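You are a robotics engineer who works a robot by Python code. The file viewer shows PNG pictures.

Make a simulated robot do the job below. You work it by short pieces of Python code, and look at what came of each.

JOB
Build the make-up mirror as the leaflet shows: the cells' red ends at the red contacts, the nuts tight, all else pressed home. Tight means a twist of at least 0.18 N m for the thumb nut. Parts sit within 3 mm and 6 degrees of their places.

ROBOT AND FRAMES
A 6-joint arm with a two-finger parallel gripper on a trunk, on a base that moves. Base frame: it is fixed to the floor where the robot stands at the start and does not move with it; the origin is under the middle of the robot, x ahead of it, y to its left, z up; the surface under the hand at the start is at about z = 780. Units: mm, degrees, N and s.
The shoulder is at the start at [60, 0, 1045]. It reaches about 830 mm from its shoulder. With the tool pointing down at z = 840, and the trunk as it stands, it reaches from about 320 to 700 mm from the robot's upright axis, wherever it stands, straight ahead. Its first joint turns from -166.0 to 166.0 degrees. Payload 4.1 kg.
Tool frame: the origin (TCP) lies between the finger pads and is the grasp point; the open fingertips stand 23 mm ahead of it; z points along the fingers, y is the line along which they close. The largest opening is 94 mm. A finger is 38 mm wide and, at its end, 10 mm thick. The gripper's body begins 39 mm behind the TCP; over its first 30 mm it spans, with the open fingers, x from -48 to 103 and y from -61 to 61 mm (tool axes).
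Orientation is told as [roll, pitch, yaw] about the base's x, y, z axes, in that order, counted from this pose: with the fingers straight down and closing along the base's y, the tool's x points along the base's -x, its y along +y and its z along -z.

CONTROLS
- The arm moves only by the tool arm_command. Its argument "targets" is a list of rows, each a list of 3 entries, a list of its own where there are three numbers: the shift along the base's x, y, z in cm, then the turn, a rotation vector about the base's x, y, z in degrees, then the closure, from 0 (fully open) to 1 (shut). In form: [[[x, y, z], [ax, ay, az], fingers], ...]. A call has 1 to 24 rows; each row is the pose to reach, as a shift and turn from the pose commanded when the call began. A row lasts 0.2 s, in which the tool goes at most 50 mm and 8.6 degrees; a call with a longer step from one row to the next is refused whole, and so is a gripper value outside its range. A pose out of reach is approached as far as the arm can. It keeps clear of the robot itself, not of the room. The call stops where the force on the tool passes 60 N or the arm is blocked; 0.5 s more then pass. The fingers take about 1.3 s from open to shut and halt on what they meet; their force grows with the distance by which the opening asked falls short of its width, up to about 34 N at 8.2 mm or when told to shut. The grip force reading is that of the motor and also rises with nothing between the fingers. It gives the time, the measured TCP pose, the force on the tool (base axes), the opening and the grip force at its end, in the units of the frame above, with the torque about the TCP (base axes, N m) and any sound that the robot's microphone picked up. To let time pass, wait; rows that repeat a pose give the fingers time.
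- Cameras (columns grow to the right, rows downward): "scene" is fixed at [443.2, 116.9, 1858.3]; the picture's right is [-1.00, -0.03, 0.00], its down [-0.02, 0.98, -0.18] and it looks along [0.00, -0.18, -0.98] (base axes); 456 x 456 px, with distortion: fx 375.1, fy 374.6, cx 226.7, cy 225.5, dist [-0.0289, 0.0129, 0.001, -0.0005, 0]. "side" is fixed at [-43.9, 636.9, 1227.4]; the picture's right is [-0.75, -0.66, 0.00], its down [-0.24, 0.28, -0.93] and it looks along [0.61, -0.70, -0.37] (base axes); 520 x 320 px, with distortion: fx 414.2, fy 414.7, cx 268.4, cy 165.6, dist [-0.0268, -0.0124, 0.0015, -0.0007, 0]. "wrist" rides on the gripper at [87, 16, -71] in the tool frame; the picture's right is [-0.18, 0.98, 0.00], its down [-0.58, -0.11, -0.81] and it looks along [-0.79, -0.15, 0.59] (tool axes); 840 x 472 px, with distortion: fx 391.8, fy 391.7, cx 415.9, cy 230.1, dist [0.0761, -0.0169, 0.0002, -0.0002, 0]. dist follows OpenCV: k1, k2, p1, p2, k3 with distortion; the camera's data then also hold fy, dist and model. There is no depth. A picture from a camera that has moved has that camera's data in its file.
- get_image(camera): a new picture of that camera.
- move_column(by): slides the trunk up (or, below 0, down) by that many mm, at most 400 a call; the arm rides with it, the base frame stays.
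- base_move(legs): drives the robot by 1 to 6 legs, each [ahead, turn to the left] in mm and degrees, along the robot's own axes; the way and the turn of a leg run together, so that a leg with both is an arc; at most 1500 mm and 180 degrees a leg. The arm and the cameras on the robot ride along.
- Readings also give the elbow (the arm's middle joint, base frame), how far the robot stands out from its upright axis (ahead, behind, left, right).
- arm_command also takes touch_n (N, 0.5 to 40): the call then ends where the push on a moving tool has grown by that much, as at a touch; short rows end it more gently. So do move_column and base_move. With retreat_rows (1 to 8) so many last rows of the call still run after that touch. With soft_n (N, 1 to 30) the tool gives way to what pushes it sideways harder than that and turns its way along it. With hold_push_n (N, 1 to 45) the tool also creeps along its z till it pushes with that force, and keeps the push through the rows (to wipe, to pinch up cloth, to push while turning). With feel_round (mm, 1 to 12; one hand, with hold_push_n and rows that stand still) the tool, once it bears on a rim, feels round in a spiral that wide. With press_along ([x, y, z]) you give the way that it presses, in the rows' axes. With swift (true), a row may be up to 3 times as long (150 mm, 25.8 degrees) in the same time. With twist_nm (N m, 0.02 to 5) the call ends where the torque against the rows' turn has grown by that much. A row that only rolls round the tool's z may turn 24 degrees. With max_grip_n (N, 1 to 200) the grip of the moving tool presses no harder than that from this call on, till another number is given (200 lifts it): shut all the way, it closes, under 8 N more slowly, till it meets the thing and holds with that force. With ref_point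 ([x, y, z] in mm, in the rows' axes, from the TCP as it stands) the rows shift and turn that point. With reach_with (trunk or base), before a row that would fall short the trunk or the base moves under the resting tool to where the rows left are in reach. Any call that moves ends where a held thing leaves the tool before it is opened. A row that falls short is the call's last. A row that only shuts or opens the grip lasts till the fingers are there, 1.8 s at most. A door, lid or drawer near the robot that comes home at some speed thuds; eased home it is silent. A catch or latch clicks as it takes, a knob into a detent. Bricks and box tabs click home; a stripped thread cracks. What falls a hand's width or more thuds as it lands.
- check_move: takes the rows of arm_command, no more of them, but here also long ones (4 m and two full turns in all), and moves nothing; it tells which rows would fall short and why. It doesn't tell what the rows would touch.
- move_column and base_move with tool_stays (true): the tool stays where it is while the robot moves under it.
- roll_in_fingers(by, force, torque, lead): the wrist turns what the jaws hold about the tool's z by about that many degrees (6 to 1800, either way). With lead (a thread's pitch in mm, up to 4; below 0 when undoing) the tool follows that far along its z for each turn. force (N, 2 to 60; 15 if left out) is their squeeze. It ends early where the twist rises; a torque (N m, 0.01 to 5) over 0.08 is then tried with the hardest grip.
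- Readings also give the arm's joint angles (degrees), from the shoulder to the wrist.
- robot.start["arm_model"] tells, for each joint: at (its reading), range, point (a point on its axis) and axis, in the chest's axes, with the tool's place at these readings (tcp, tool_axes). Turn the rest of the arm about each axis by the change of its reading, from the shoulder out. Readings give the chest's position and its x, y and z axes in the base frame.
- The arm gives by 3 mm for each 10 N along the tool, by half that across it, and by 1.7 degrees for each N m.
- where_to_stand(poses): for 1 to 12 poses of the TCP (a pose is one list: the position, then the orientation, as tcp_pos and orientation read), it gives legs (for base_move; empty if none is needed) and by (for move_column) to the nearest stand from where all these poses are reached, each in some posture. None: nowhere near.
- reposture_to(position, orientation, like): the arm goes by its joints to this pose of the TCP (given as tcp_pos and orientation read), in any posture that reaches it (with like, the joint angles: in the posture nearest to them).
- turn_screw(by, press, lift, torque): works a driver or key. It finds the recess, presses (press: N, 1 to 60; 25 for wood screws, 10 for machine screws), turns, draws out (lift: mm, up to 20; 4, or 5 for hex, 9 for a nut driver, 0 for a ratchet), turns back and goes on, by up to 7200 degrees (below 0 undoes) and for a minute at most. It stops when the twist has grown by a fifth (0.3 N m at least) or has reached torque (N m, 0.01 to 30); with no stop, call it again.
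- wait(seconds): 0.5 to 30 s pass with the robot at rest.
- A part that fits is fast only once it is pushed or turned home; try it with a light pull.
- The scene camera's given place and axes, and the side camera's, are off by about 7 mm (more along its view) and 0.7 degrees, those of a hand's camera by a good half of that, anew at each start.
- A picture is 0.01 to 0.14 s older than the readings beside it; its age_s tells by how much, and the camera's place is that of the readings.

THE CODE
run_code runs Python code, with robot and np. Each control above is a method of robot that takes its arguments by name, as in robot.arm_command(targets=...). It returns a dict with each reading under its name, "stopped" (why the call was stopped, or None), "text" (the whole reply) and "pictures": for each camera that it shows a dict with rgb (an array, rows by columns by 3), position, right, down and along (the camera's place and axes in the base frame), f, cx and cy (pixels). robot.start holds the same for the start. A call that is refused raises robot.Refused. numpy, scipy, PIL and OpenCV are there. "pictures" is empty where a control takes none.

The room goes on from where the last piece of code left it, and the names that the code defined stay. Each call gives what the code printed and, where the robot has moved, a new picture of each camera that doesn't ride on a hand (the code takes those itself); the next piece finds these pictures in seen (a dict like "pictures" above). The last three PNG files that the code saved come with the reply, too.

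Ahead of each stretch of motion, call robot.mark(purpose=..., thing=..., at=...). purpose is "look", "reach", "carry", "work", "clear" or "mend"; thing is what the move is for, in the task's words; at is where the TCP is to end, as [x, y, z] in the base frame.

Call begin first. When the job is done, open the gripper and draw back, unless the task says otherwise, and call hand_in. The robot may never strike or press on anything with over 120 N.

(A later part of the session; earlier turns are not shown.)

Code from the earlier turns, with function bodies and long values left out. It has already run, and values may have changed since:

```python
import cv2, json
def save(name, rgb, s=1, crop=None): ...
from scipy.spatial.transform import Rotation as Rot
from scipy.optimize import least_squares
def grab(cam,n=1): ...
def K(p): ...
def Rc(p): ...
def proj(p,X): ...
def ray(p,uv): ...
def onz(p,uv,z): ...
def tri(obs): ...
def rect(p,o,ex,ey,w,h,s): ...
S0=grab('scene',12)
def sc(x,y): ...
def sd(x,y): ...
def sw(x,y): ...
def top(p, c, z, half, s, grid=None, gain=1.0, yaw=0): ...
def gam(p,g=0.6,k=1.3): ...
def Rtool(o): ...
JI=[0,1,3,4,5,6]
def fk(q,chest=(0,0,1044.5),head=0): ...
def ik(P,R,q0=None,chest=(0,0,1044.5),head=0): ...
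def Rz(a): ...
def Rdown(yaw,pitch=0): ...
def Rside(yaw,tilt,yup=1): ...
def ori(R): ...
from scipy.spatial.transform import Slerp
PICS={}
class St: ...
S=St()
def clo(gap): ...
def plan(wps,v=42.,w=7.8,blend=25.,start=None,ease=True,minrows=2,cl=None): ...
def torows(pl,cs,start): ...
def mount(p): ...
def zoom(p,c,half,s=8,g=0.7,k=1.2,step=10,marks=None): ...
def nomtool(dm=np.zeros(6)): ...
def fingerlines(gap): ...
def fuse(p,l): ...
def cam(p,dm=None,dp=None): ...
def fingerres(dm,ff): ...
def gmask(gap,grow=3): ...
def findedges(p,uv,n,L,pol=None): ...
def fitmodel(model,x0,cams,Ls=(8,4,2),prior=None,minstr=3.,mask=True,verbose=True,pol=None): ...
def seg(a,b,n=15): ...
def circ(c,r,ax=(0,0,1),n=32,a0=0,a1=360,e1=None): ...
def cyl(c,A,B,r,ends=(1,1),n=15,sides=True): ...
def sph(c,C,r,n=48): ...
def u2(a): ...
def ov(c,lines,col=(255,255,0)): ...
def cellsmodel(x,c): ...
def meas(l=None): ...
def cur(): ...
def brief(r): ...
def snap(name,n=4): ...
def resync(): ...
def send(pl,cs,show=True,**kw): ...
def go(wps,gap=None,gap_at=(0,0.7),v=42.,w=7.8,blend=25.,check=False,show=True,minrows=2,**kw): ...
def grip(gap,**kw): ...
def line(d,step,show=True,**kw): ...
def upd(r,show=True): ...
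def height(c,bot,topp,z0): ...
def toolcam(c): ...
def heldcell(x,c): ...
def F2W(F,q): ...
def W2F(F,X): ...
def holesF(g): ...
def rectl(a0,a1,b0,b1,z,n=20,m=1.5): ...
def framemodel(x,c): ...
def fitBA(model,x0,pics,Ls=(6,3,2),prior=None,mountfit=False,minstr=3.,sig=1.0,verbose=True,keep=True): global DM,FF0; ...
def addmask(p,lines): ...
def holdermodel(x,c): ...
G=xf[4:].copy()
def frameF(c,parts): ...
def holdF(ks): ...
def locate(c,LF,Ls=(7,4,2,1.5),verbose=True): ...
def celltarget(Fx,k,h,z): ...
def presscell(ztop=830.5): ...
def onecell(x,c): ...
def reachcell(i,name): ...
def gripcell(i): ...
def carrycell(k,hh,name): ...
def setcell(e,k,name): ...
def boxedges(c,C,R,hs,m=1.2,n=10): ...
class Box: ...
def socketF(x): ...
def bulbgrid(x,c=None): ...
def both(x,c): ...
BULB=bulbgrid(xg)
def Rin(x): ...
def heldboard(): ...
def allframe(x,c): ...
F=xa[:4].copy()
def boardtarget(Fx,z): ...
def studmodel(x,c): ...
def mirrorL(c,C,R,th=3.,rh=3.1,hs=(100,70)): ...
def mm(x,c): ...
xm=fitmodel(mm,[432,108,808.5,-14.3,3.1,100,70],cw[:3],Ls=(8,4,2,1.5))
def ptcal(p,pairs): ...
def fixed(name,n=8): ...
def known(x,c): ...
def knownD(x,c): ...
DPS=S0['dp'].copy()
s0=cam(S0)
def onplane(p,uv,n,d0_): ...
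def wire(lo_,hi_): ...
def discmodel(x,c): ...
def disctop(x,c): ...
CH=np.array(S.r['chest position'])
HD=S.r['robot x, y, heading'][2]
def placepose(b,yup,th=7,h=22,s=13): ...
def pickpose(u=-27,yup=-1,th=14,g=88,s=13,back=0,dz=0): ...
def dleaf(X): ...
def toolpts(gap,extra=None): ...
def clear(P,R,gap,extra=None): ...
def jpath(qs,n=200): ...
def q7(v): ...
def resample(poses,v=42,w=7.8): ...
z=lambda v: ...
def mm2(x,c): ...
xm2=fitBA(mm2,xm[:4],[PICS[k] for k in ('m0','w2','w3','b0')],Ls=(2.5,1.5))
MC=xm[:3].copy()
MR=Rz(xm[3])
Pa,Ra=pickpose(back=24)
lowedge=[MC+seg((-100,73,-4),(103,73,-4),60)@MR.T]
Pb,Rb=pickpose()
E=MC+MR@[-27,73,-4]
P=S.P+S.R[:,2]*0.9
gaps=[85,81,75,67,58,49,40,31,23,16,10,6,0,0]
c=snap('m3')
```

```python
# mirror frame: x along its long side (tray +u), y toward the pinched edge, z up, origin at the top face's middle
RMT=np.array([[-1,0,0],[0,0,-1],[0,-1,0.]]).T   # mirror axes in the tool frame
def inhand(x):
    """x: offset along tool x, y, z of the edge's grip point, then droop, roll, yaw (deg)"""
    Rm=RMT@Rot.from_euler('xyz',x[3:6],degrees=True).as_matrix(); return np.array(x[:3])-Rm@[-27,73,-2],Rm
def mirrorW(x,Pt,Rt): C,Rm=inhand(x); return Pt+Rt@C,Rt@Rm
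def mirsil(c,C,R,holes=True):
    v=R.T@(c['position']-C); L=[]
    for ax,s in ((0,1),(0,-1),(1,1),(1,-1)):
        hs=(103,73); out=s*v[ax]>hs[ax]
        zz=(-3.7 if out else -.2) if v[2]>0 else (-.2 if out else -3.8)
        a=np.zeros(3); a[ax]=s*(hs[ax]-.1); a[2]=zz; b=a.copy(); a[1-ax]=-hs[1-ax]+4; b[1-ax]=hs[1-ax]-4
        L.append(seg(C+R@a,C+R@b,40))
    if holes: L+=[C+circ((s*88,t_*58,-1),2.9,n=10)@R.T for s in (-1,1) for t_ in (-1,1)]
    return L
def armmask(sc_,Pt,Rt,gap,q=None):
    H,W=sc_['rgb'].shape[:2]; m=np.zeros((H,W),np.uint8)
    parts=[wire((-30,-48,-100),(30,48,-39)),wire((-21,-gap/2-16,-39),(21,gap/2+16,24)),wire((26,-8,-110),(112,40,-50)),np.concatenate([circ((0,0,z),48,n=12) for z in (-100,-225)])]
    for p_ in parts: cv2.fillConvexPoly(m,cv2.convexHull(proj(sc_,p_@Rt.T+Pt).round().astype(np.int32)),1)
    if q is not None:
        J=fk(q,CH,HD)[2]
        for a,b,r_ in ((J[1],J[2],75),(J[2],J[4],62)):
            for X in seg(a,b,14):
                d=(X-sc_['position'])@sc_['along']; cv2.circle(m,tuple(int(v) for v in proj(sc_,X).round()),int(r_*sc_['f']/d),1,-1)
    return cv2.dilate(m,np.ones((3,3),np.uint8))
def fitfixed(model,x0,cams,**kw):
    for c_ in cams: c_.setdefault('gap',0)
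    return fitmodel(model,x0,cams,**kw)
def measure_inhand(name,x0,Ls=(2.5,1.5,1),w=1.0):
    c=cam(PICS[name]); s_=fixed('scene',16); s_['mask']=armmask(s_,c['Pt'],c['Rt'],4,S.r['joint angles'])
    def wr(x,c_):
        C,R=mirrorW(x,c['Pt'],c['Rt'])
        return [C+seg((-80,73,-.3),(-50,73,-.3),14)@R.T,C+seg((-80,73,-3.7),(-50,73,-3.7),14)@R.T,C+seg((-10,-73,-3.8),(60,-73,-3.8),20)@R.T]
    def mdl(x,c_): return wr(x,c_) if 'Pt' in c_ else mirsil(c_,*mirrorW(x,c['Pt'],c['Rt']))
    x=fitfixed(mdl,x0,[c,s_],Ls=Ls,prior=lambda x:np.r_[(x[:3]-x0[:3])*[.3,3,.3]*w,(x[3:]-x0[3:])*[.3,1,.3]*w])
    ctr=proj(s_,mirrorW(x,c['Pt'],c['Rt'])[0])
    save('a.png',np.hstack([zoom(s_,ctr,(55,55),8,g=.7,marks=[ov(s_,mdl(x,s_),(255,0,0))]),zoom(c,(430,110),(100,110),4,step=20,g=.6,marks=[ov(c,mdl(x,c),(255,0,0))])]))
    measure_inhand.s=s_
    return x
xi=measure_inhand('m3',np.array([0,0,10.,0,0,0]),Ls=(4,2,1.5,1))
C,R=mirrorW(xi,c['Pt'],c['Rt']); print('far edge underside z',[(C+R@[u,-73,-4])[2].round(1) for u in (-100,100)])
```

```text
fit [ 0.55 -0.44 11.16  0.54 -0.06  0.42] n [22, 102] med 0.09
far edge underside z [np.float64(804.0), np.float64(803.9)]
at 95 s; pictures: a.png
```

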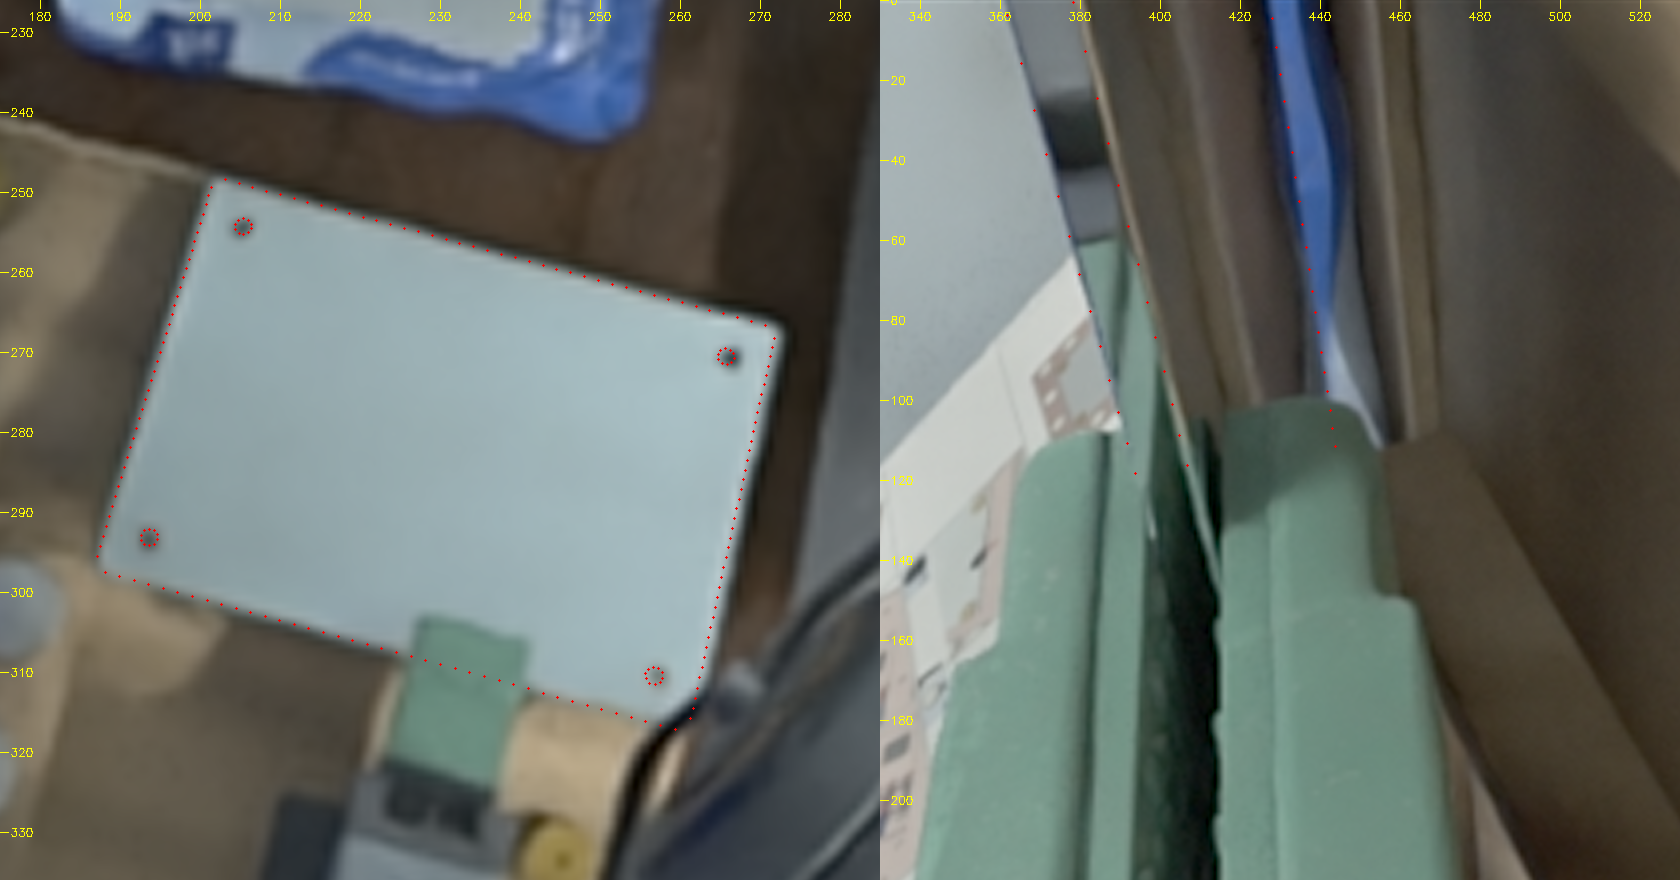

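```python
robot.mark(purpose='carry',thing='mirror',at=[321,-343,835])
r=go([(S.P+[0,0,45],S.R)],v=9); print(r['joint angles'])
c=snap('m4'); xi=measure_inhand('m4',xi,Ls=(5,3,1.5,1))
C,R=mirrorW(xi,c['Pt'],c['Rt']); print('far edge underside z',[(C+R@[u,-73,-4])[2].round(1) for u in (-100,100)])
```

```text
t=96.2 P=[425.1 183.2 891.1] o=[-76.    0.1 -14.5] F=[-0.1, 0.0, -2.9] T=[0.27, -0.01, -0.01] gap=3.4 gf=33.8
[-54.9, 55.2, 0.0, 90.9, 151.1, -106.0, -106.2]
fit [ 0.23 -0.43 12.54  1.47  0.34  0.53] n [16, 101] med 0.09
far edge underside z [np.float64(848.3), np.float64(847.3)]
at 96 s; pictures: scene, side, a.png
```

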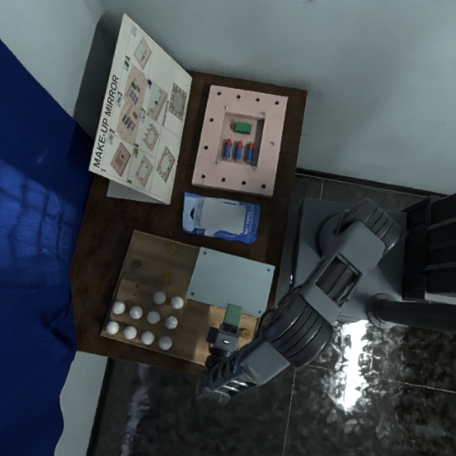

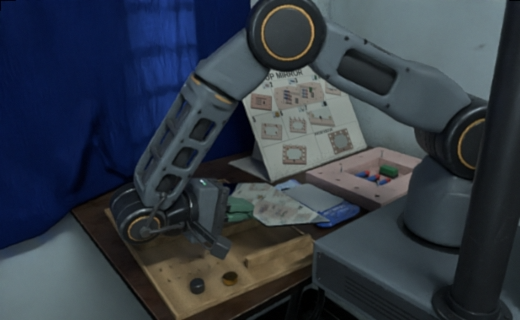

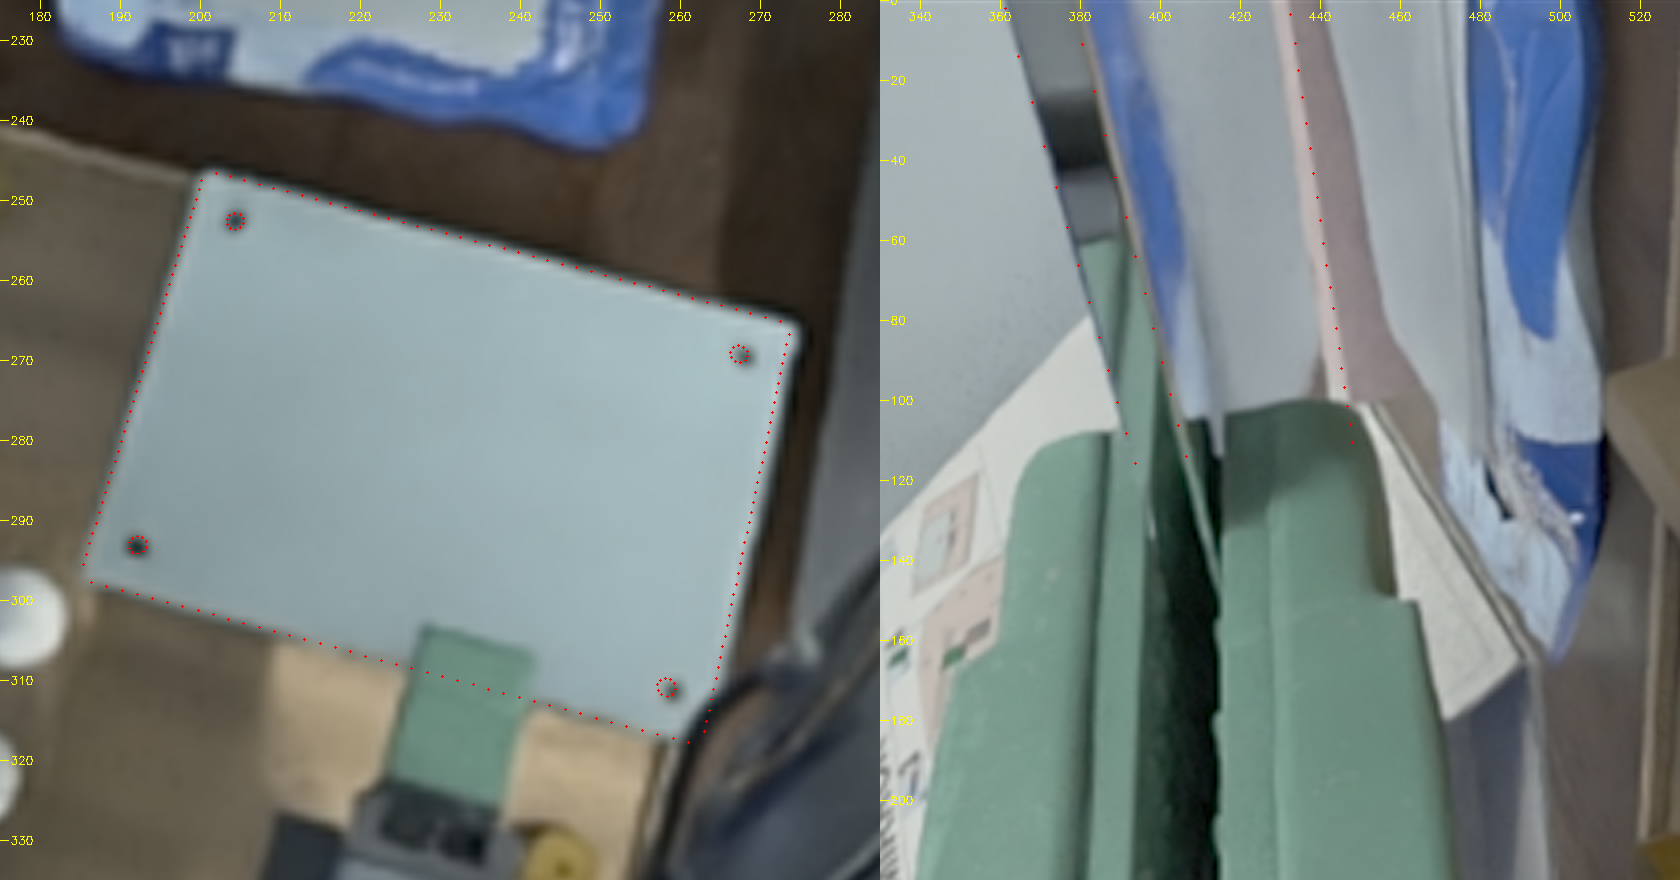

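```python
from scipy.optimize import minimize
wl=[onz(s0,(220+x/5,130+y/5),0) for x,y in [(385,212),(760,300)]]; print([W2F(F,w_).round(0) for w_ in wl])
WB=np.mean([W2F(F,w_)[1] for w_ in wl])
xi=np.array([0.4,-0.43,11.5,1.47,0.3,0.45])
Cm,Rm=inhand(xi); MP=np.concatenate([Cm+l@Rm.T for l in rectl(-103,103,-73,73,-2,10,0)])
TP=np.concatenate([toolpts(4)[::5],MP])
SH=CH+Rz(HD)@[60,0,0]
def dplat(X):
    d=(X-CH)@Rz(HD); e=np.c_[np.maximum(d[:,0]-115-67,0),np.maximum(abs(d[:,1])-180,0),np.maximum(X[:,2]-866,0)]
    dp=np.linalg.norm(e,axis=1).min(); dc=(np.linalg.norm(X[:,:2]-SH[:2],axis=1)-105).min(); return min(dp,dc)
def clr(P,R):
    X=TP@R.T+P
    return np.array([dleaf(X),(W2F(F,X)[:,1]-WB).min(),dplat(X),min(np.linalg.norm(X-b,axis=1).min() for b in BULB)-17.3,X[:,2].min()-824])
def placepose(h,th=6.5,xi_=None,Fx=None):
    """tool pose that puts the far holes on the far studs; h: height of the underside at the far holes, th: the mirror's tilt"""
    Fx=F if Fx is None else Fx; Cm,Rm=inhand(xi if xi_ is None else xi_)
    Rw=Rz(Fx[3]+90)@Rot.from_euler('x',th,degrees=True).as_matrix()
    Cw=F2W(Fx,[58,0,h])-Rw@[0,-58,-4]+F2W(np.r_[0,0,0,Fx[3]],[-0.2,0,0])
    R=Rw@Rm.T; return Cw-R@Cm,R
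Pe,Re=placepose(45); print(Pe,ori(Re),Re[:,2])
def wpose(phi,r_,z,yaw,t):
    R=Rside(yaw,t,-1); W=SH+r_*u2(phi); W[2]=z; return W+177*R[:,2],R
def wpar(P,R):
    W=P-177*R[:,2]; d=W-SH; return np.array([np.degrees(np.arctan2(d[1],d[0])),np.hypot(d[0],d[1]),W[2],np.degrees(np.arctan2(R[1,2],R[0,2])),-np.degrees(np.arcsin(R[2,2]))])
w0=wpar(*cur()); w1=wpar(Pe,Re); print(w0.round(1),w1.round(1))
def wpath(via,n=40):
    A=np.vstack([w0,via,w1]); t=(w0[0]-A[:,0])/(w0[0]-w1[0])
    from scipy.interpolate import PchipInterpolator
    return [wpose(*v) for v in PchipInterpolator(t,A)(np.linspace(0,1,n))]
def report(poses,step=3):
    q=np.array(S.r['joint angles'])
    for i,(P,R) in enumerate(poses):
        q,e=ik(P,R,q,CH,HD)
        if i%step==0 or i==len(poses)-1: print(P.round(0),q[JI].round(0),round(e,1),clr(P,R).round(0))
via=np.array([[20,370,965,-99,13],[-5,305,975,-87,13],[-30,295,980,-62,13],[-55,295,975,-36,12],[-75,300,940,-16,8]])
poses=wpath(via); report(poses)
```

```text
[array([-296., -210., -810.]), array([-692., -183., -810.])]
[ 319.4243539  -342.23856348  872.38106877] [-84.96774767  -0.25938059  80.63039374] [ 0.98292021 -0.16178327 -0.0877156 ]
[  46.8  495.   935.1 -104.5   14. ] [-86.7 301.9 887.9  -9.3   5. ]
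[424. 183. 892.] [ -55.   55.   91.  151. -106. -106.] 0.0 [181. 542.  52.  55.  27.]
[442.  82. 908.] [ -45.   47.  106.  141.  -98. -107.] 0.0 [119. 448.  79.  70.  44.]
[448.  -7. 920.] [ -34.   41.  117.  129.  -91. -108.] 0.0 [102. 365.  93. 100.  57.]
[447. -85. 927.] [ -24.   37.  125.  116.  -85. -107.] 0.0 [ 91. 290. 101. 129.  64.]
[ 441. -152.  932.] [ -14.   33.  132.  102.  -80. -105.] 0.0 [ 81. 217. 101. 168.  69.]
[ 440. -209.  935.] [  -3.   31.  136.   86.  -76. -104.] 0.0 [ 65. 156. 103. 214.  72.]
[ 451. -258.  938.] [   7.   30.  137.   67.  -72. -102.] 0.0 [ 36. 104. 109. 257.  75.]
[ 462. -296.  940.] [ 17.  29. 138.  45. -68. -99.] 0.0 [  9.  67. 116. 304.  77.]
[ 464. -327.  940.] [ 27.  29. 138.  23. -65. -95.] 0.0 [  4.  44. 132. 355.  77.]
[ 455. -347.  939.] [ 38.  30. 138.   0. -65. -90.] 0.0 [  2.  34. 104. 408.  77.]
[ 435. -356.  938.] [ 48.  30. 138. -22. -67. -85.] 0.0 [ 20.  39.  80. 411.  75.]
[ 407. -355.  930.] [ 58.  33. 136. -44. -72. -83.] 0.0 [ 52.  58.  82. 406.  65.]
[ 368. -350.  912.] [ 68.  39. 134. -62. -79. -84.] 0.0 [ 94.  66.  76. 400.  46.]
[ 319. -342.  872.] [ 79.  49. 130. -77. -85. -89.] 0.0 [130.  61.  72. 387.   4.]
at 96 s; pictures: none, as the robot has not moved
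```

```python
WB=-212.
def flex(r_,z):
    d=np.hypot(r_,z-CH[2]); return 17.6+180-np.degrees(np.arccos(np.clip((314.2**2+338.8**2-d*d)/(2*314.2*338.8),-1,1)))
print(flex(w1[1],w1[2]))
best=[]
for phi in (20,5,-10,-25,-40,-55,-70):
    res=[]
    for z,t in ((960,13),(1020,13),(1060,13),(1040,25),(1080,25),(1100,13)):
        r_=min(x for x in range(240,400,4) if flex(x,z)<=141.5)
        row=[]
        for yaw in np.arange(-110,0,10):
            c_=clr(*wpose(phi,r_,z,yaw,t)); row.append(int(min(c_[:3])))
        res.append((z,t,r_,row))
    print(phi); [print('  ',x) for x in res]
```

```text
134.84102208917932
20
   (960, 13, 296, [15, 39, 54, 62, 24, 9, 16, 20, 17, 42, 97])
   (1020, 13, 308, [40, 54, 74, 82, 44, 19, 35, 41, 36, 48, 101])
   (1060, 13, 308, [40, 54, 74, 88, 64, 35, 50, 57, 54, 57, 102])
   (1040, 25, 308, [32, 55, 74, 66, 31, 26, 40, 42, 35, 53, 102])
   (1080, 25, 308, [44, 55, 74, 85, 51, 39, 54, 59, 54, 60, 103])
   (1100, 13, 304, [36, 50, 70, 84, 87, 57, 67, 77, 75, 71, 105])
5
   (960, 13, 296, [45, 60, 77, 39, 2, 2, 1, 2, 4, 1, 25])
   (1020, 13, 308, [64, 82, 94, 58, 20, 1, 6, 4, 1, 5, 26])
   (1060, 13, 308, [64, 82, 94, 78, 40, 9, 1, 4, 7, 5, 26])
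   (1040, 25, 308, [59, 82, 82, 42, 7, 2, 1, 1, 3, 2, 28])
   (1080, 25, 308, [64, 82, 93, 62, 27, 1, 6, 5, 8, 2, 27])
   (1100, 13, 304, [60, 78, 91, 101, 63, 32, 10, 20, 28, 27, 28])
-10
   (960, 13, 296, [53, 67, 77, 33, 4, 3, 2, 2, 5, 4, 6])
   (1020, 13, 308, [88, 102, 96, 52, 15, 1, 2, 1, 2, 1, 3])
   (1060, 13, 308, [88, 102, 116, 72, 34, 4, 5, 2, 2, 2, 2])
   (1040, 25, 308, [88, 99, 76, 36, 2, 3, 5, 5, 2, 3, 4])
   (1080, 25, 308, [88, 99, 96, 56, 21, 5, 1, 3, 3, 1, 1])
   (1100, 13, 304, [84, 98, 116, 95, 57, 27, 4, 2, 2, 5, 7])
-25
   (960, 13, 296, [43, 57, 66, 45, 8, 2, 2, 3, 2, 7, 5])
   (1020, 13, 308, [53, 70, 62, 63, 27, 4, 2, 1, 2, 4, 6])
   (1060, 13, 308, [53, 70, 62, 63, 47, 16, 5, 2, 3, 2, 3])
   (1040, 25, 308, [76, 93, 86, 48, 14, 2, 5, 3, 3, 7, 8])
   (1080, 25, 308, [76, 93, 86, 68, 33, 6, 2, 2, 1, 1, 4])
   (1100, 13, 304, [54, 71, 64, 64, 70, 39, 16, 2, 4, 5, 16])
-40
   (960, 13, 296, [-14, 2, -4, -3, 7, 5, 4, 1, 1, 2, 3])
   (1020, 13, 308, [-20, -3, -10, -9, 1, 21, 3, 2, 2, 1, 0])
   (1060, 13, 308, [-20, -3, -10, -9, 1, 21, 22, 8, 3, 7, 20])
   (1040, 25, 308, [2, 19, 12, 12, 21, 16, 4, 2, 3, 1, 1])
   (1080, 25, 308, [2, 19, 12, 12, 21, 35, 15, 3, 1, 5, 18])
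   (1100, 13, 304, [-18, -1, -8, -7, 3, 24, 45, 31, 26, 30, 43])
-55
   (960, 13, 296, [-74, -57, -64, -64, -53, -32, -2, 11, 6, 10, 23])
   (1020, 13, 308, [-83, -66, -73, -72, -61, -40, -10, 27, 28, 32, 45])
   (1060, 13, 308, [-83, -66, -73, -72, -61, -40, -10, 27, 48, 52, 65])
   (1040, 25, 308, [-60, -43, -50, -50, -41, -22, 4, 28, 25, 30, 43])
   (1080, 25, 308, [-60, -43, -50, -50, -41, -22, 4, 39, 44, 49, 63])
   (1100, 13, 304, [-80, -63, -70, -69, -58, -38, -8, 30, 70, 74, 87])
-70
   (960, 13, 296, [-120, -103, -110, -109, -98, -78, -48, -10, 35, 65, 78])
   (1020, 13, 308, [-130, -114, -121, -120, -109, -88, -58, -20, 24, 75, 99])
   (1060, 13, 308, [-130, -114, -121, -120, -109, -88, -58, -20, 24, 75, 99])
   (1040, 25, 308, [-107, -90, -98, -98, -88, -70, -43, -8, 33, 80, 99])
   (1080, 25, 308, [-107, -90, -98, -98, -88, -70, -43, -8, 33, 80, 99])
   (1100, 13, 304, [-127, -110, -117, -116, -105, -85, -55, -17, 28, 79, 103])
at 96 s; pictures: none, as the robot has not moved
```

```python
def rmin(z,fl=141.): 
    d2=314.2**2+338.8**2-2*314.2*338.8*np.cos(np.radians(197.6-fl)); return np.sqrt(max(d2-(z-CH[2])**2,240**2))
PH=[22,-5,-28,-46,-64,-78]
def mkvia(x):
    x=x.reshape(-1,3); return np.array([[ph,rmin(z*10)+(70 if ph>10 else 8 if ph>-10 else 0),z*10,yaw,t] for ph,(yaw,z,t) in zip(PH,x)])
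def cost(x):
    ps=wpath(mkvia(x),36); C_=np.array([clr(*p)[:3] for p in ps]); X=x.reshape(-1,3)
    L=sum(np.linalg.norm(ps[i+1][0]-ps[i][0]) for i in range(len(ps)-1))
    return (np.maximum(52-C_,0)**2).sum()*.3+L*.5+(np.maximum(X[:,2]-24,0)**2).sum()*3+(np.maximum(10-X[:,2],0)**2).sum()*3+(np.diff(np.r_[w0[3],X[:,0],w1[3]],2)**2).sum()*.05+(np.diff(np.r_[w0[4],X[:,2],w1[4]])**2).sum()*.1
x0=np.array([[-100,99,15],[-90,106,18],[-70,112,20],[-45,113,20],[-25,107,17],[-13,97,10]],float).ravel()
o=minimize(cost,x0,method='L-BFGS-B',options=dict(maxiter=40,eps=.2))
via=mkvia(o.x); print(via.round(0)); poses=wpath(via,80); report(poses,6)
pl=resample(poses,v=30,w=5.5); print(len(pl))
idx=np.unique(np.linspace(0,len(pl)-1,24).round().astype(int))
print(robot.check_move(targets=torows([pl[i] for i in idx],[1.0]*len(idx),cur()))['text'])
```

```text
[[  22.  377. 1004.  -97.   15.]
 [  -5.  318. 1063.  -86.   17.]
 [ -28.  305. 1104.  -70.   20.]
 [ -46.  301. 1121.  -47.   23.]
 [ -64.  310. 1051.  -27.   17.]
 [ -78.  296.  954.  -16.   11.]]
[424. 183. 892.] [ -55.   55.   91.  151. -106. -106.] 0.0 [181. 557.  52.  55.  27.]
[444.  82. 921.] [ -45.   45.  107.  140.  -97. -109.] 0.0 [119. 467.  84.  79.  54.]
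[453.  -5. 946.] [ -35.   36.  118.  128.  -91. -111.] 0.0 [104. 387. 108. 116.  78.]
[458. -80. 969.] [ -24.   28.  126.  116.  -85. -114.] 0.0 [ 94. 311. 120. 170.  99.]
[ 457. -145.  989.] [ -14.   22.  131.  105.  -79. -118.] 0.0 [ 89. 242. 118. 211. 117.]
[ 455. -202. 1008.] [  -4.   16.  134.   93.  -72. -121.] 0.0 [ 82. 182. 123. 261. 133.]
[ 456. -253. 1025.] [   6.   12.  136.   81.  -62. -124.] 0.0 [ 73. 129. 146. 315. 148.]
[ 455. -297. 1040.] [  16.    8.  136.   67.  -51. -125.] 0.0 [ 64.  85. 138. 372. 160.]
[ 454. -330. 1048.] [  26.    5.  136.   47.  -38. -119.] 0.0 [ 54.  56. 139. 424. 164.]
[ 450. -346. 1052.] [ 36.   4. 136.   9. -27. -96.] 0.0 [ 52.  52. 139. 455. 163.]
[ 437. -360. 1035.] [ 47.   8. 136. -29. -35. -72.] 0.0 [ 59.  52. 146. 448. 151.]
[ 412. -367.  995.] [ 57.  17. 136. -48. -53. -70.] 0.0 [ 72.  58. 143. 437. 122.]
[ 369. -355.  939.] [ 67.  30. 137. -59. -71. -79.] 0.0 [ 95.  80. 102. 416.  77.]
[ 327. -344.  882.] [ 77.  46. 132. -74. -83. -88.] 0.0 [123.  77.  71. 391.  14.]
[ 319. -342.  872.] [ 79.  49. 130. -77. -85. -89.] 0.0 [130.  76.  72. 387.   4.]
32
every row is in reach
at 96 s; pictures: scene, side
```

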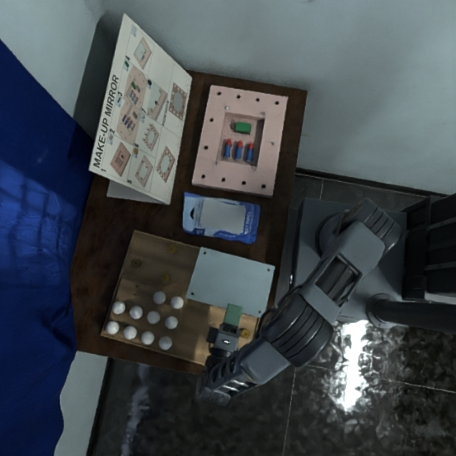

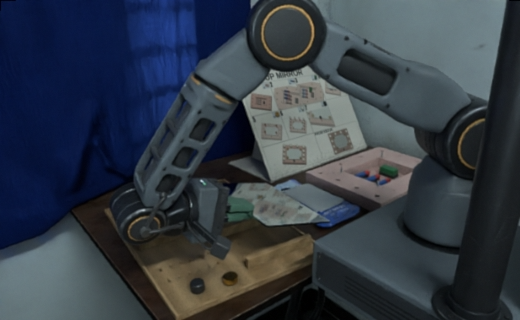

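```python
def resample(poses,v=42,w=7.8,ramp=(.55,)):
    d=[max(np.linalg.norm(poses[i+1][0]-poses[i][0])/v,np.degrees(Rot.from_matrix(poses[i+1][1]@poses[i][1].T).magnitude())/w) for i in range(len(poses)-1)]
    T=np.r_[0,np.cumsum(d)]; k=len(ramp); n=max(2*k,int(np.ceil(T[-1]+2*(k-sum(ramp))))); wt=np.ones(n); wt[:k]=ramp; wt[-k:]=ramp[::-1]; ts=np.cumsum(wt)/wt.sum()*T[-1]; ts[-1]=T[-1]
    keep=np.r_[True,np.diff(T)>1e-9]; T=T[keep]; poses=[p for p,k_ in zip(poses,keep) if k_]
    sl=Slerp(T,Rot.from_matrix([p[1] for p in poses])); Ps=np.array([p[0] for p in poses])
    return [(np.array([np.interp(t,T,Ps[:,j]) for j in range(3)]),sl(min(t,T[-1])).as_matrix(),t/T[-1]) for t in ts]
RP=(.2,.5,.8)
plA=resample(poses[:37],v=30,w=5.5,ramp=RP); plB=resample(poses[36:],v=26,w=5.0,ramp=RP); print(len(plA),len(plB))
r=send(plA,[1.0]*len(plA)); print(r['joint angles'])
c=snap('m5')
save('a.png',np.hstack([zoom(cam(PICS[k]),(410,90),(60,90),5,step=20,g=.6) for k in ('m4','m5')]))
```

```text
19 21
t=100.5 P=[ 457.5 -251.5 1024.5] o=[-71.6  -0.1   9.1] F=[-0.1, 0.4, -3.1] T=[0.18, 0.12, -0.01] gap=3.4 gf=34.0
[5.7, 11.3, 0.0, 135.9, 81.0, -62.3, -124.3]
at 100 s; pictures: scene, side, a.png
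```

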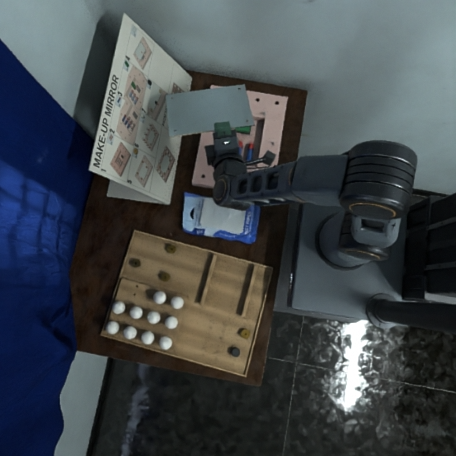

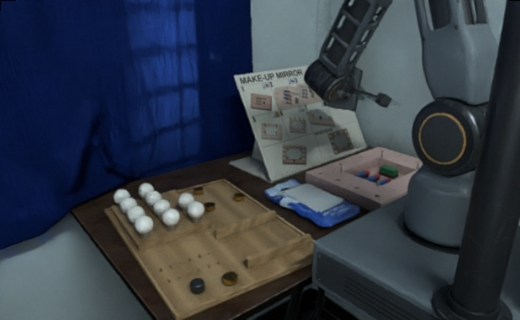

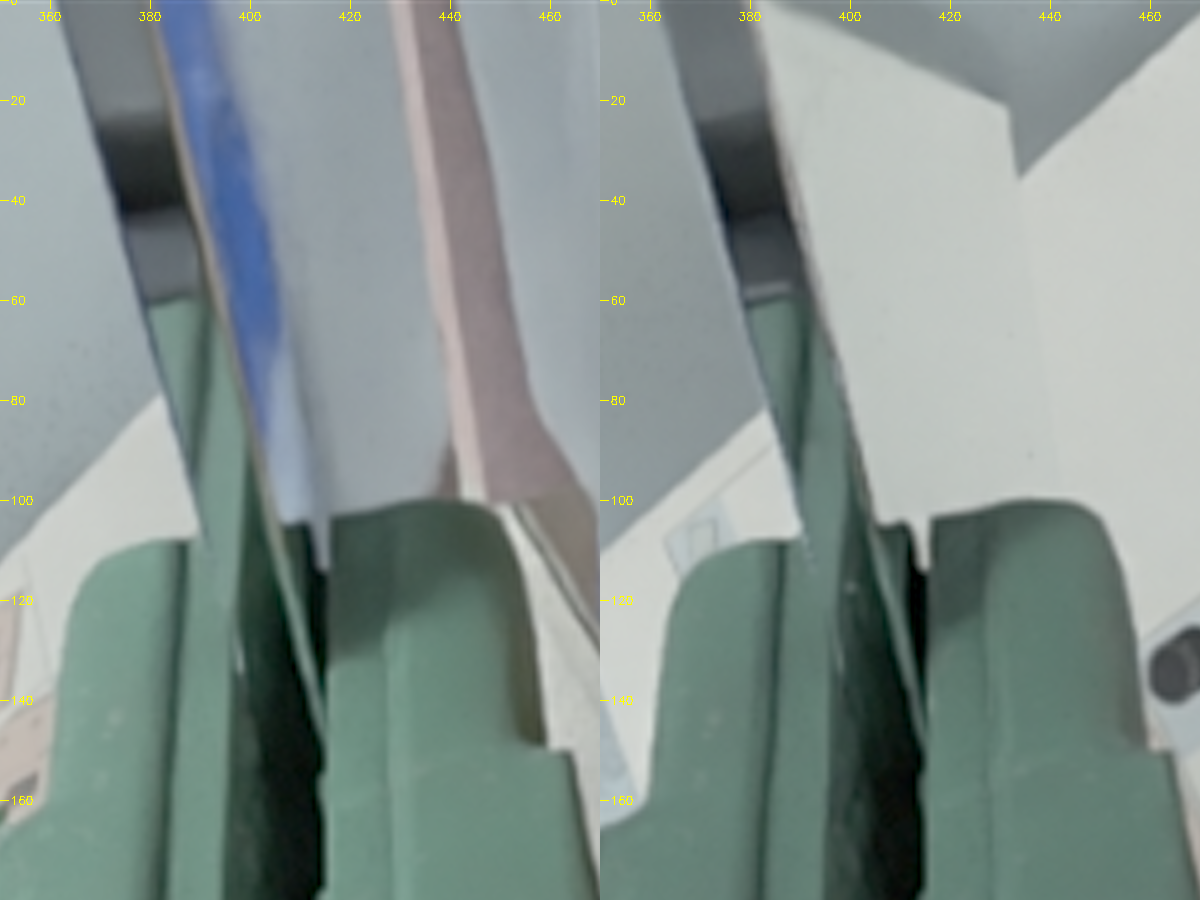

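```python
r=send(plB,[1.0]*len(plB)); print(r['joint angles'],r['trunk travel left (down, up)'])
c=snap('m6'); print(c['Pt'],S.P)
s_=fixed('scene',16); d_=fixed('side',12)
C,R=mirrorW(xi,c['Pt'],c['Rt'])
FL=[F2W(F,l) for l in [circ(q,6.2,n=10) for q in holesF(G)]+rectl(-120,120,-160,160,0,30,4)]
save('b.png',np.hstack([zoom(s_,(245,138),(60,62),8,marks=[ov(s_,mirsil(s_,C,R),(255,0,0)),ov(s_,FL,(0,0,255))]),zoom(d_,(372,160),(56,62),8,marks=[ov(d_,mirsil(d_,C,R),(255,0,0))])]))
save('a.png',zoom(c,(420,140),(300,140),3,step=20,g=.6,marks=[ov(c,mirsil(c,C,R),(255,0,0)),ov(c,[F2W(F,l) for l in frameF(c,'holes rim cav')])]))
```

```text
t=105.3 P=[ 322.  -340.8  870.4] o=[-84.8   0.   80.4] F=[1.1, 0.0, -2.8] T=[-0.04, 0.24, 0.03] gap=3.4 gf=34.1
[78.5, 48.8, 0.0, 130.3, -77.0, -84.6, -89.2] [-475.0, 115.0]
[ 321.98068182 -341.83049579  870.23240702] [ 319.4243539  -342.23856348  872.38106877]
at 105 s; pictures: scene, side, b.png, a.png
```

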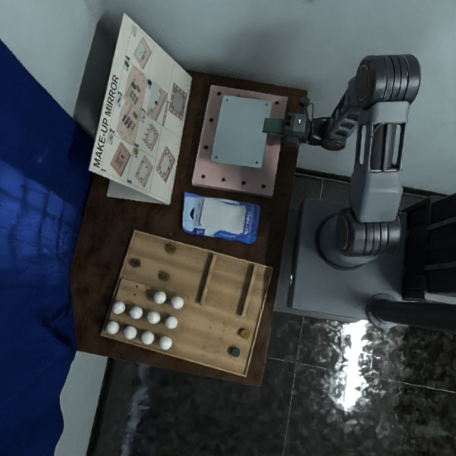

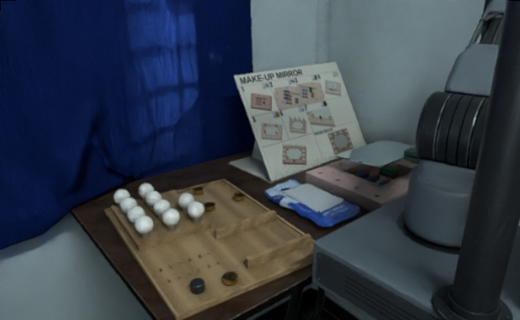

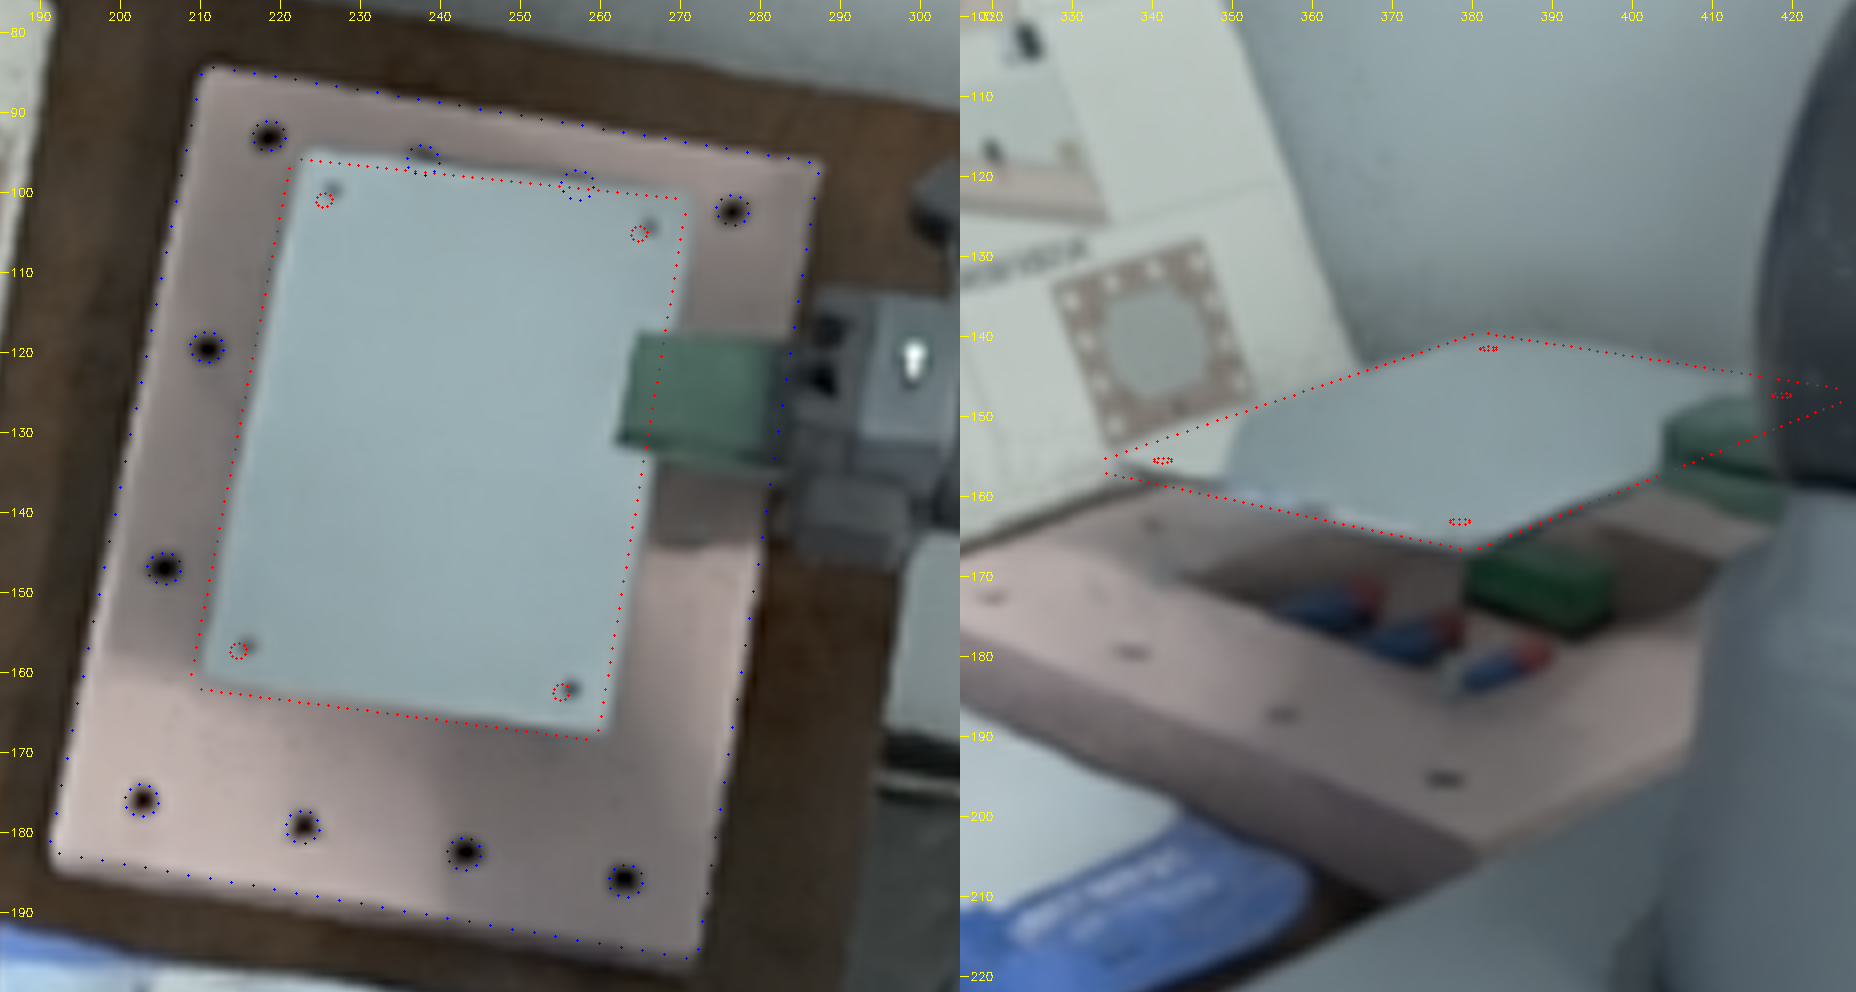

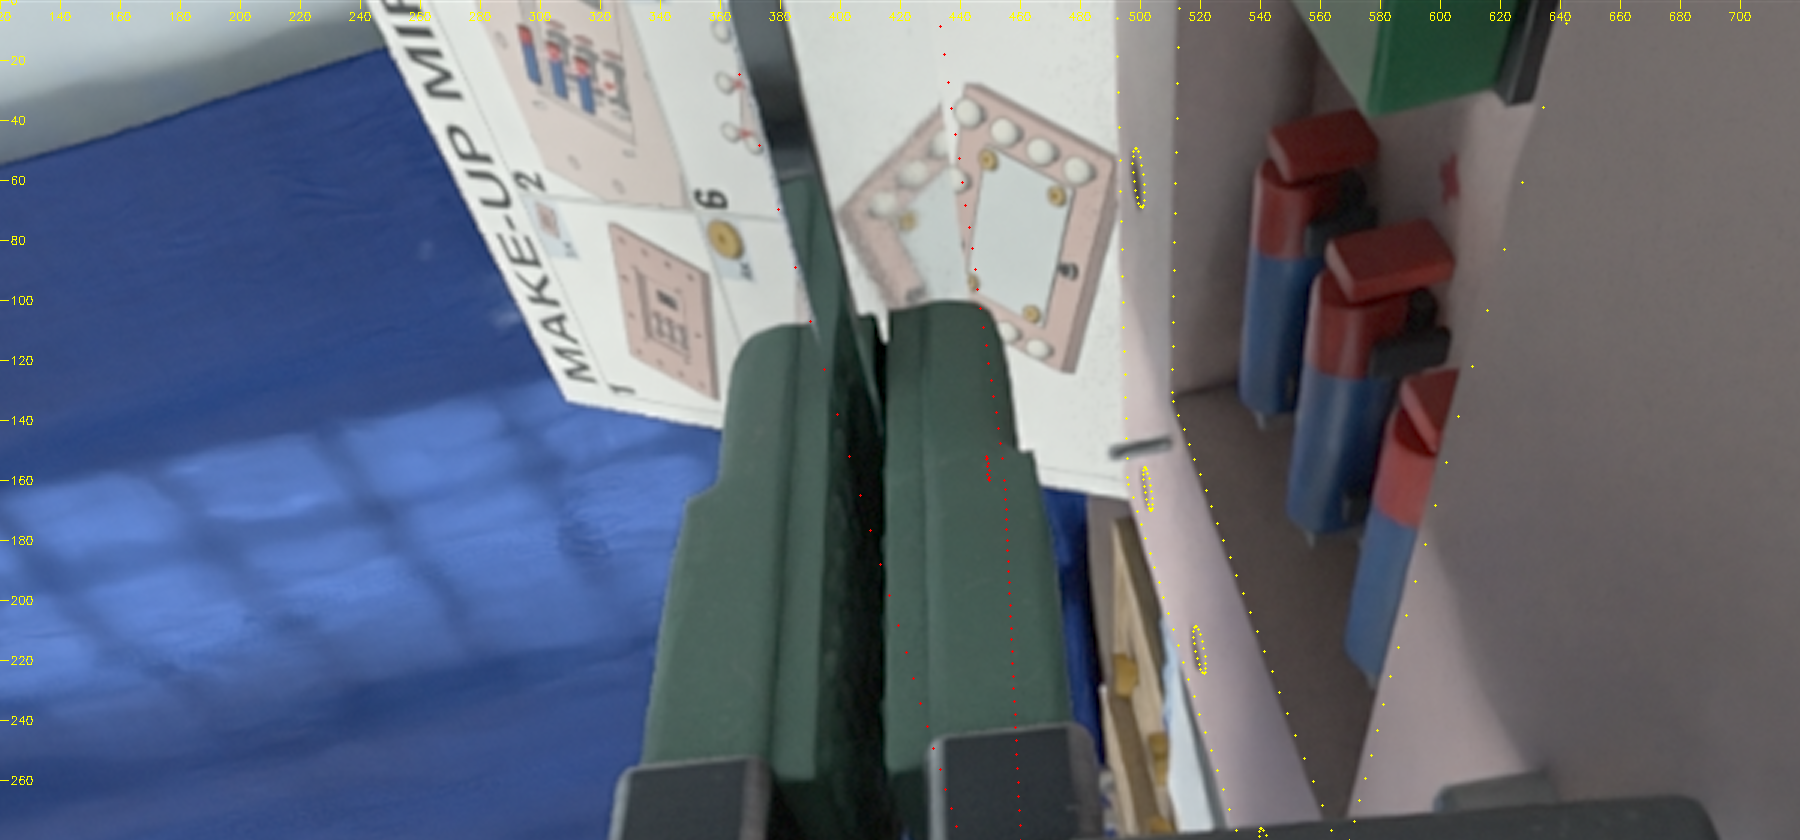

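```python
def blob(p,uv,h=3,sig0=1.0):
    x0,y0=int(round(uv[0])),int(round(uv[1])); g=p['f32'].mean(2)
    for it in range(2):
        yy,xx_=np.mgrid[y0-h:y0+h+1,x0-h:x0+h+1]; v=g[yy,xx_]
        i=np.unravel_index(v.argmin(),v.shape) if it==0 else (h,h)
        if it==0: x0,y0=xx_[i],yy[i]
    f=lambda a:(a[0]+a[5]*(xx_-x0)+a[6]*(yy-y0)-a[1]*np.exp(-((xx_-a[2])**2+(yy-a[3])**2)/(2*a[4]**2))-v).ravel()
    s=least_squares(f,[np.median(v),np.median(v)-v.min(),x0,y0,sig0,0,0]); return s.x[2:4],s.x[1]
def localcal(s_,skip=()):
    H=[F2W(F,q) for q in holesF(G)]; obs=[(X,blob(s_,proj(s_,X),4,1.4)[0]) for i,X in enumerate(H) if i not in skip]
    e=np.array([uv-proj(s_,X) for X,uv in obs]); return obs,e
obs,e=localcal(s0); print(e.round(2).T)
# local calibration of the scene camera on the ten holes, bulbs kept as loose anchors
d=least_squares(lambda d:np.r_[np.concatenate([(proj(cam(S0,dp=d),X)-uv)/.08 for X,uv in obs]),(d-DPS)/[2,2,2,.1,.1,.1]],DPS).x; DPF=d; print(DPF.round(2),DPS.round(2))
def sceneF(n=20):
    p=grab('scene',n); p['dp']=DPF; return cam(p)
def mirror_state(name,show=True):
    c=cam(PICS[name]); s_=sceneF(); d_=fixed('side',12)
    # tool pose from the hand picture
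    def fl(x,c_):
        L=[circ(q,6.2,n=14) for q in holesF(G)[[0,1,2,8]]]+rectl(-G[7],G[7],-G[8],G[8],0,25)[:2]+[seg((120,-60,0),(120,150,0),30)]
        L=[F2W(F,l) for l in L]+cyl(c_,F2W(F,[58,88,1]),F2W(F,[58,88,13]),2.5,ends=(0,0),n=6)
        Rt=Rin(x[3:]); return [(l-x[:3]-c['Pt'])@Rt+c['Pt'] for l in L]
    mk=c['mask'].copy(); mk[:,:448]=1; c['mask']=mk
    x=fitmodel(fl,np.zeros(6),[c],Ls=(5,3,2,1.5),prior=lambda x:x/[2,2,2,.25,.25,.25]*.5)
    Pt=c['Pt']+x[:3]; Rt=Rin(x[3:])@c['Rt']
    C0,R0_=mirrorW(xi,Pt,Rt)
    def pose(y): return C0+y[:3],Rin(y[3:])@R0_
    s_['mask']=armmask(s_,Pt,Rt,4); 
    def me(y,c_):
        L=mirsil(c_,*pose(y),holes=False); return L
    y=fitfixed(me,np.zeros(6),[s_],Ls=(2.5,1.5,1),prior=lambda y:y*[.05,.05,3,10,10,.3])
    C,R=pose(y); HB=[C+R@[a,b,-2] for a in (-88,88) for b in (-58,58)]; bl=[blob(s_,proj(s_,X),2,.8) for X in HB]
    print('blob - edges (px)',[(b[0]-proj(s_,X)).round(2) for b,X in zip(bl,HB)],[int(b[1]) for b in bl])
    y2=least_squares(lambda y:np.r_[np.concatenate([(proj(s_,pose(y)[0]+pose(y)[1]@[a,b,-2])-u[0]) for (a,b),u in zip([(a,b) for a in (-88,88) for b in (-58,58)],bl)])/.1,y*[.1,.1,10,30,30,1]],y).x
    out={}
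    for nm,yy in (('hand',np.zeros(6)),('edges',y),('holes',y2)):
        C,R=pose(yy); out[nm]=np.array([W2F(F,C+R@[a,b,-4]) for b in (-58,58) for a in (88,-88)]); print(nm,'far L,R near L,R',out[nm].round(1).tolist())
    if show:
        C,R=pose(y)
        save('b.png',np.hstack([zoom(s_,(245,138),(60,62),8,marks=[ov(s_,mirsil(s_,C,R),(255,0,0))]),zoom(d_,(372,160),(56,62),8,marks=[ov(d_,mirsil(d_,C,R),(255,0,0))])]))
        save('a.png',zoom(c,(520,140),(200,140),4,step=20,g=.6,marks=[ov(c,fl(x,c))]))
    return out
o6=mirror_state('m6')
```

```text
[[ 0.17 -0.06  0.2  -0.05  0.14  0.2   0.02 -0.03  0.18  0.32]
 [-0.06 -0.04 -0.21 -0.31  0.1   0.36  0.31  0.24  0.07  0.07]]
[-0.19  7.77 15.06  0.43  0.15 -0.54] [-0.2   5.21 11.58  0.49  0.16 -0.58]
fit [-1.36 -2.04 -0.62 -0.12 -0.07  0.06] n [71] med 0.12
fit [-1.7  -1.02  0.   -0.   -0.01 -0.45] n [113] med 0.10
blob - edges (px) [array([-0.35, -0.66]), array([ 0.08, -0.46]), array([0.01, 0.43]), array([0.37, 0.34])] [55, 49, 59, 74]
hand far L,R near L,R [[59.5, 86.1, 41.2], [59.0, -89.9, 42.4], [-55.7, 86.5, 54.6], [-56.2, -89.5, 55.7]]
edges far L,R near L,R [[58.7, 84.4, 41.3], [56.8, -91.6, 42.4], [-56.6, 85.7, 54.6], [-58.4, -90.3, 55.7]]
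holes far L,R near L,R [[58.1, 84.5, 41.3], [57.3, -91.5, 42.5], [-57.1, 85.1, 54.6], [-57.9, -90.9, 55.8]]
at 105 s; pictures: b.png, a.png
```

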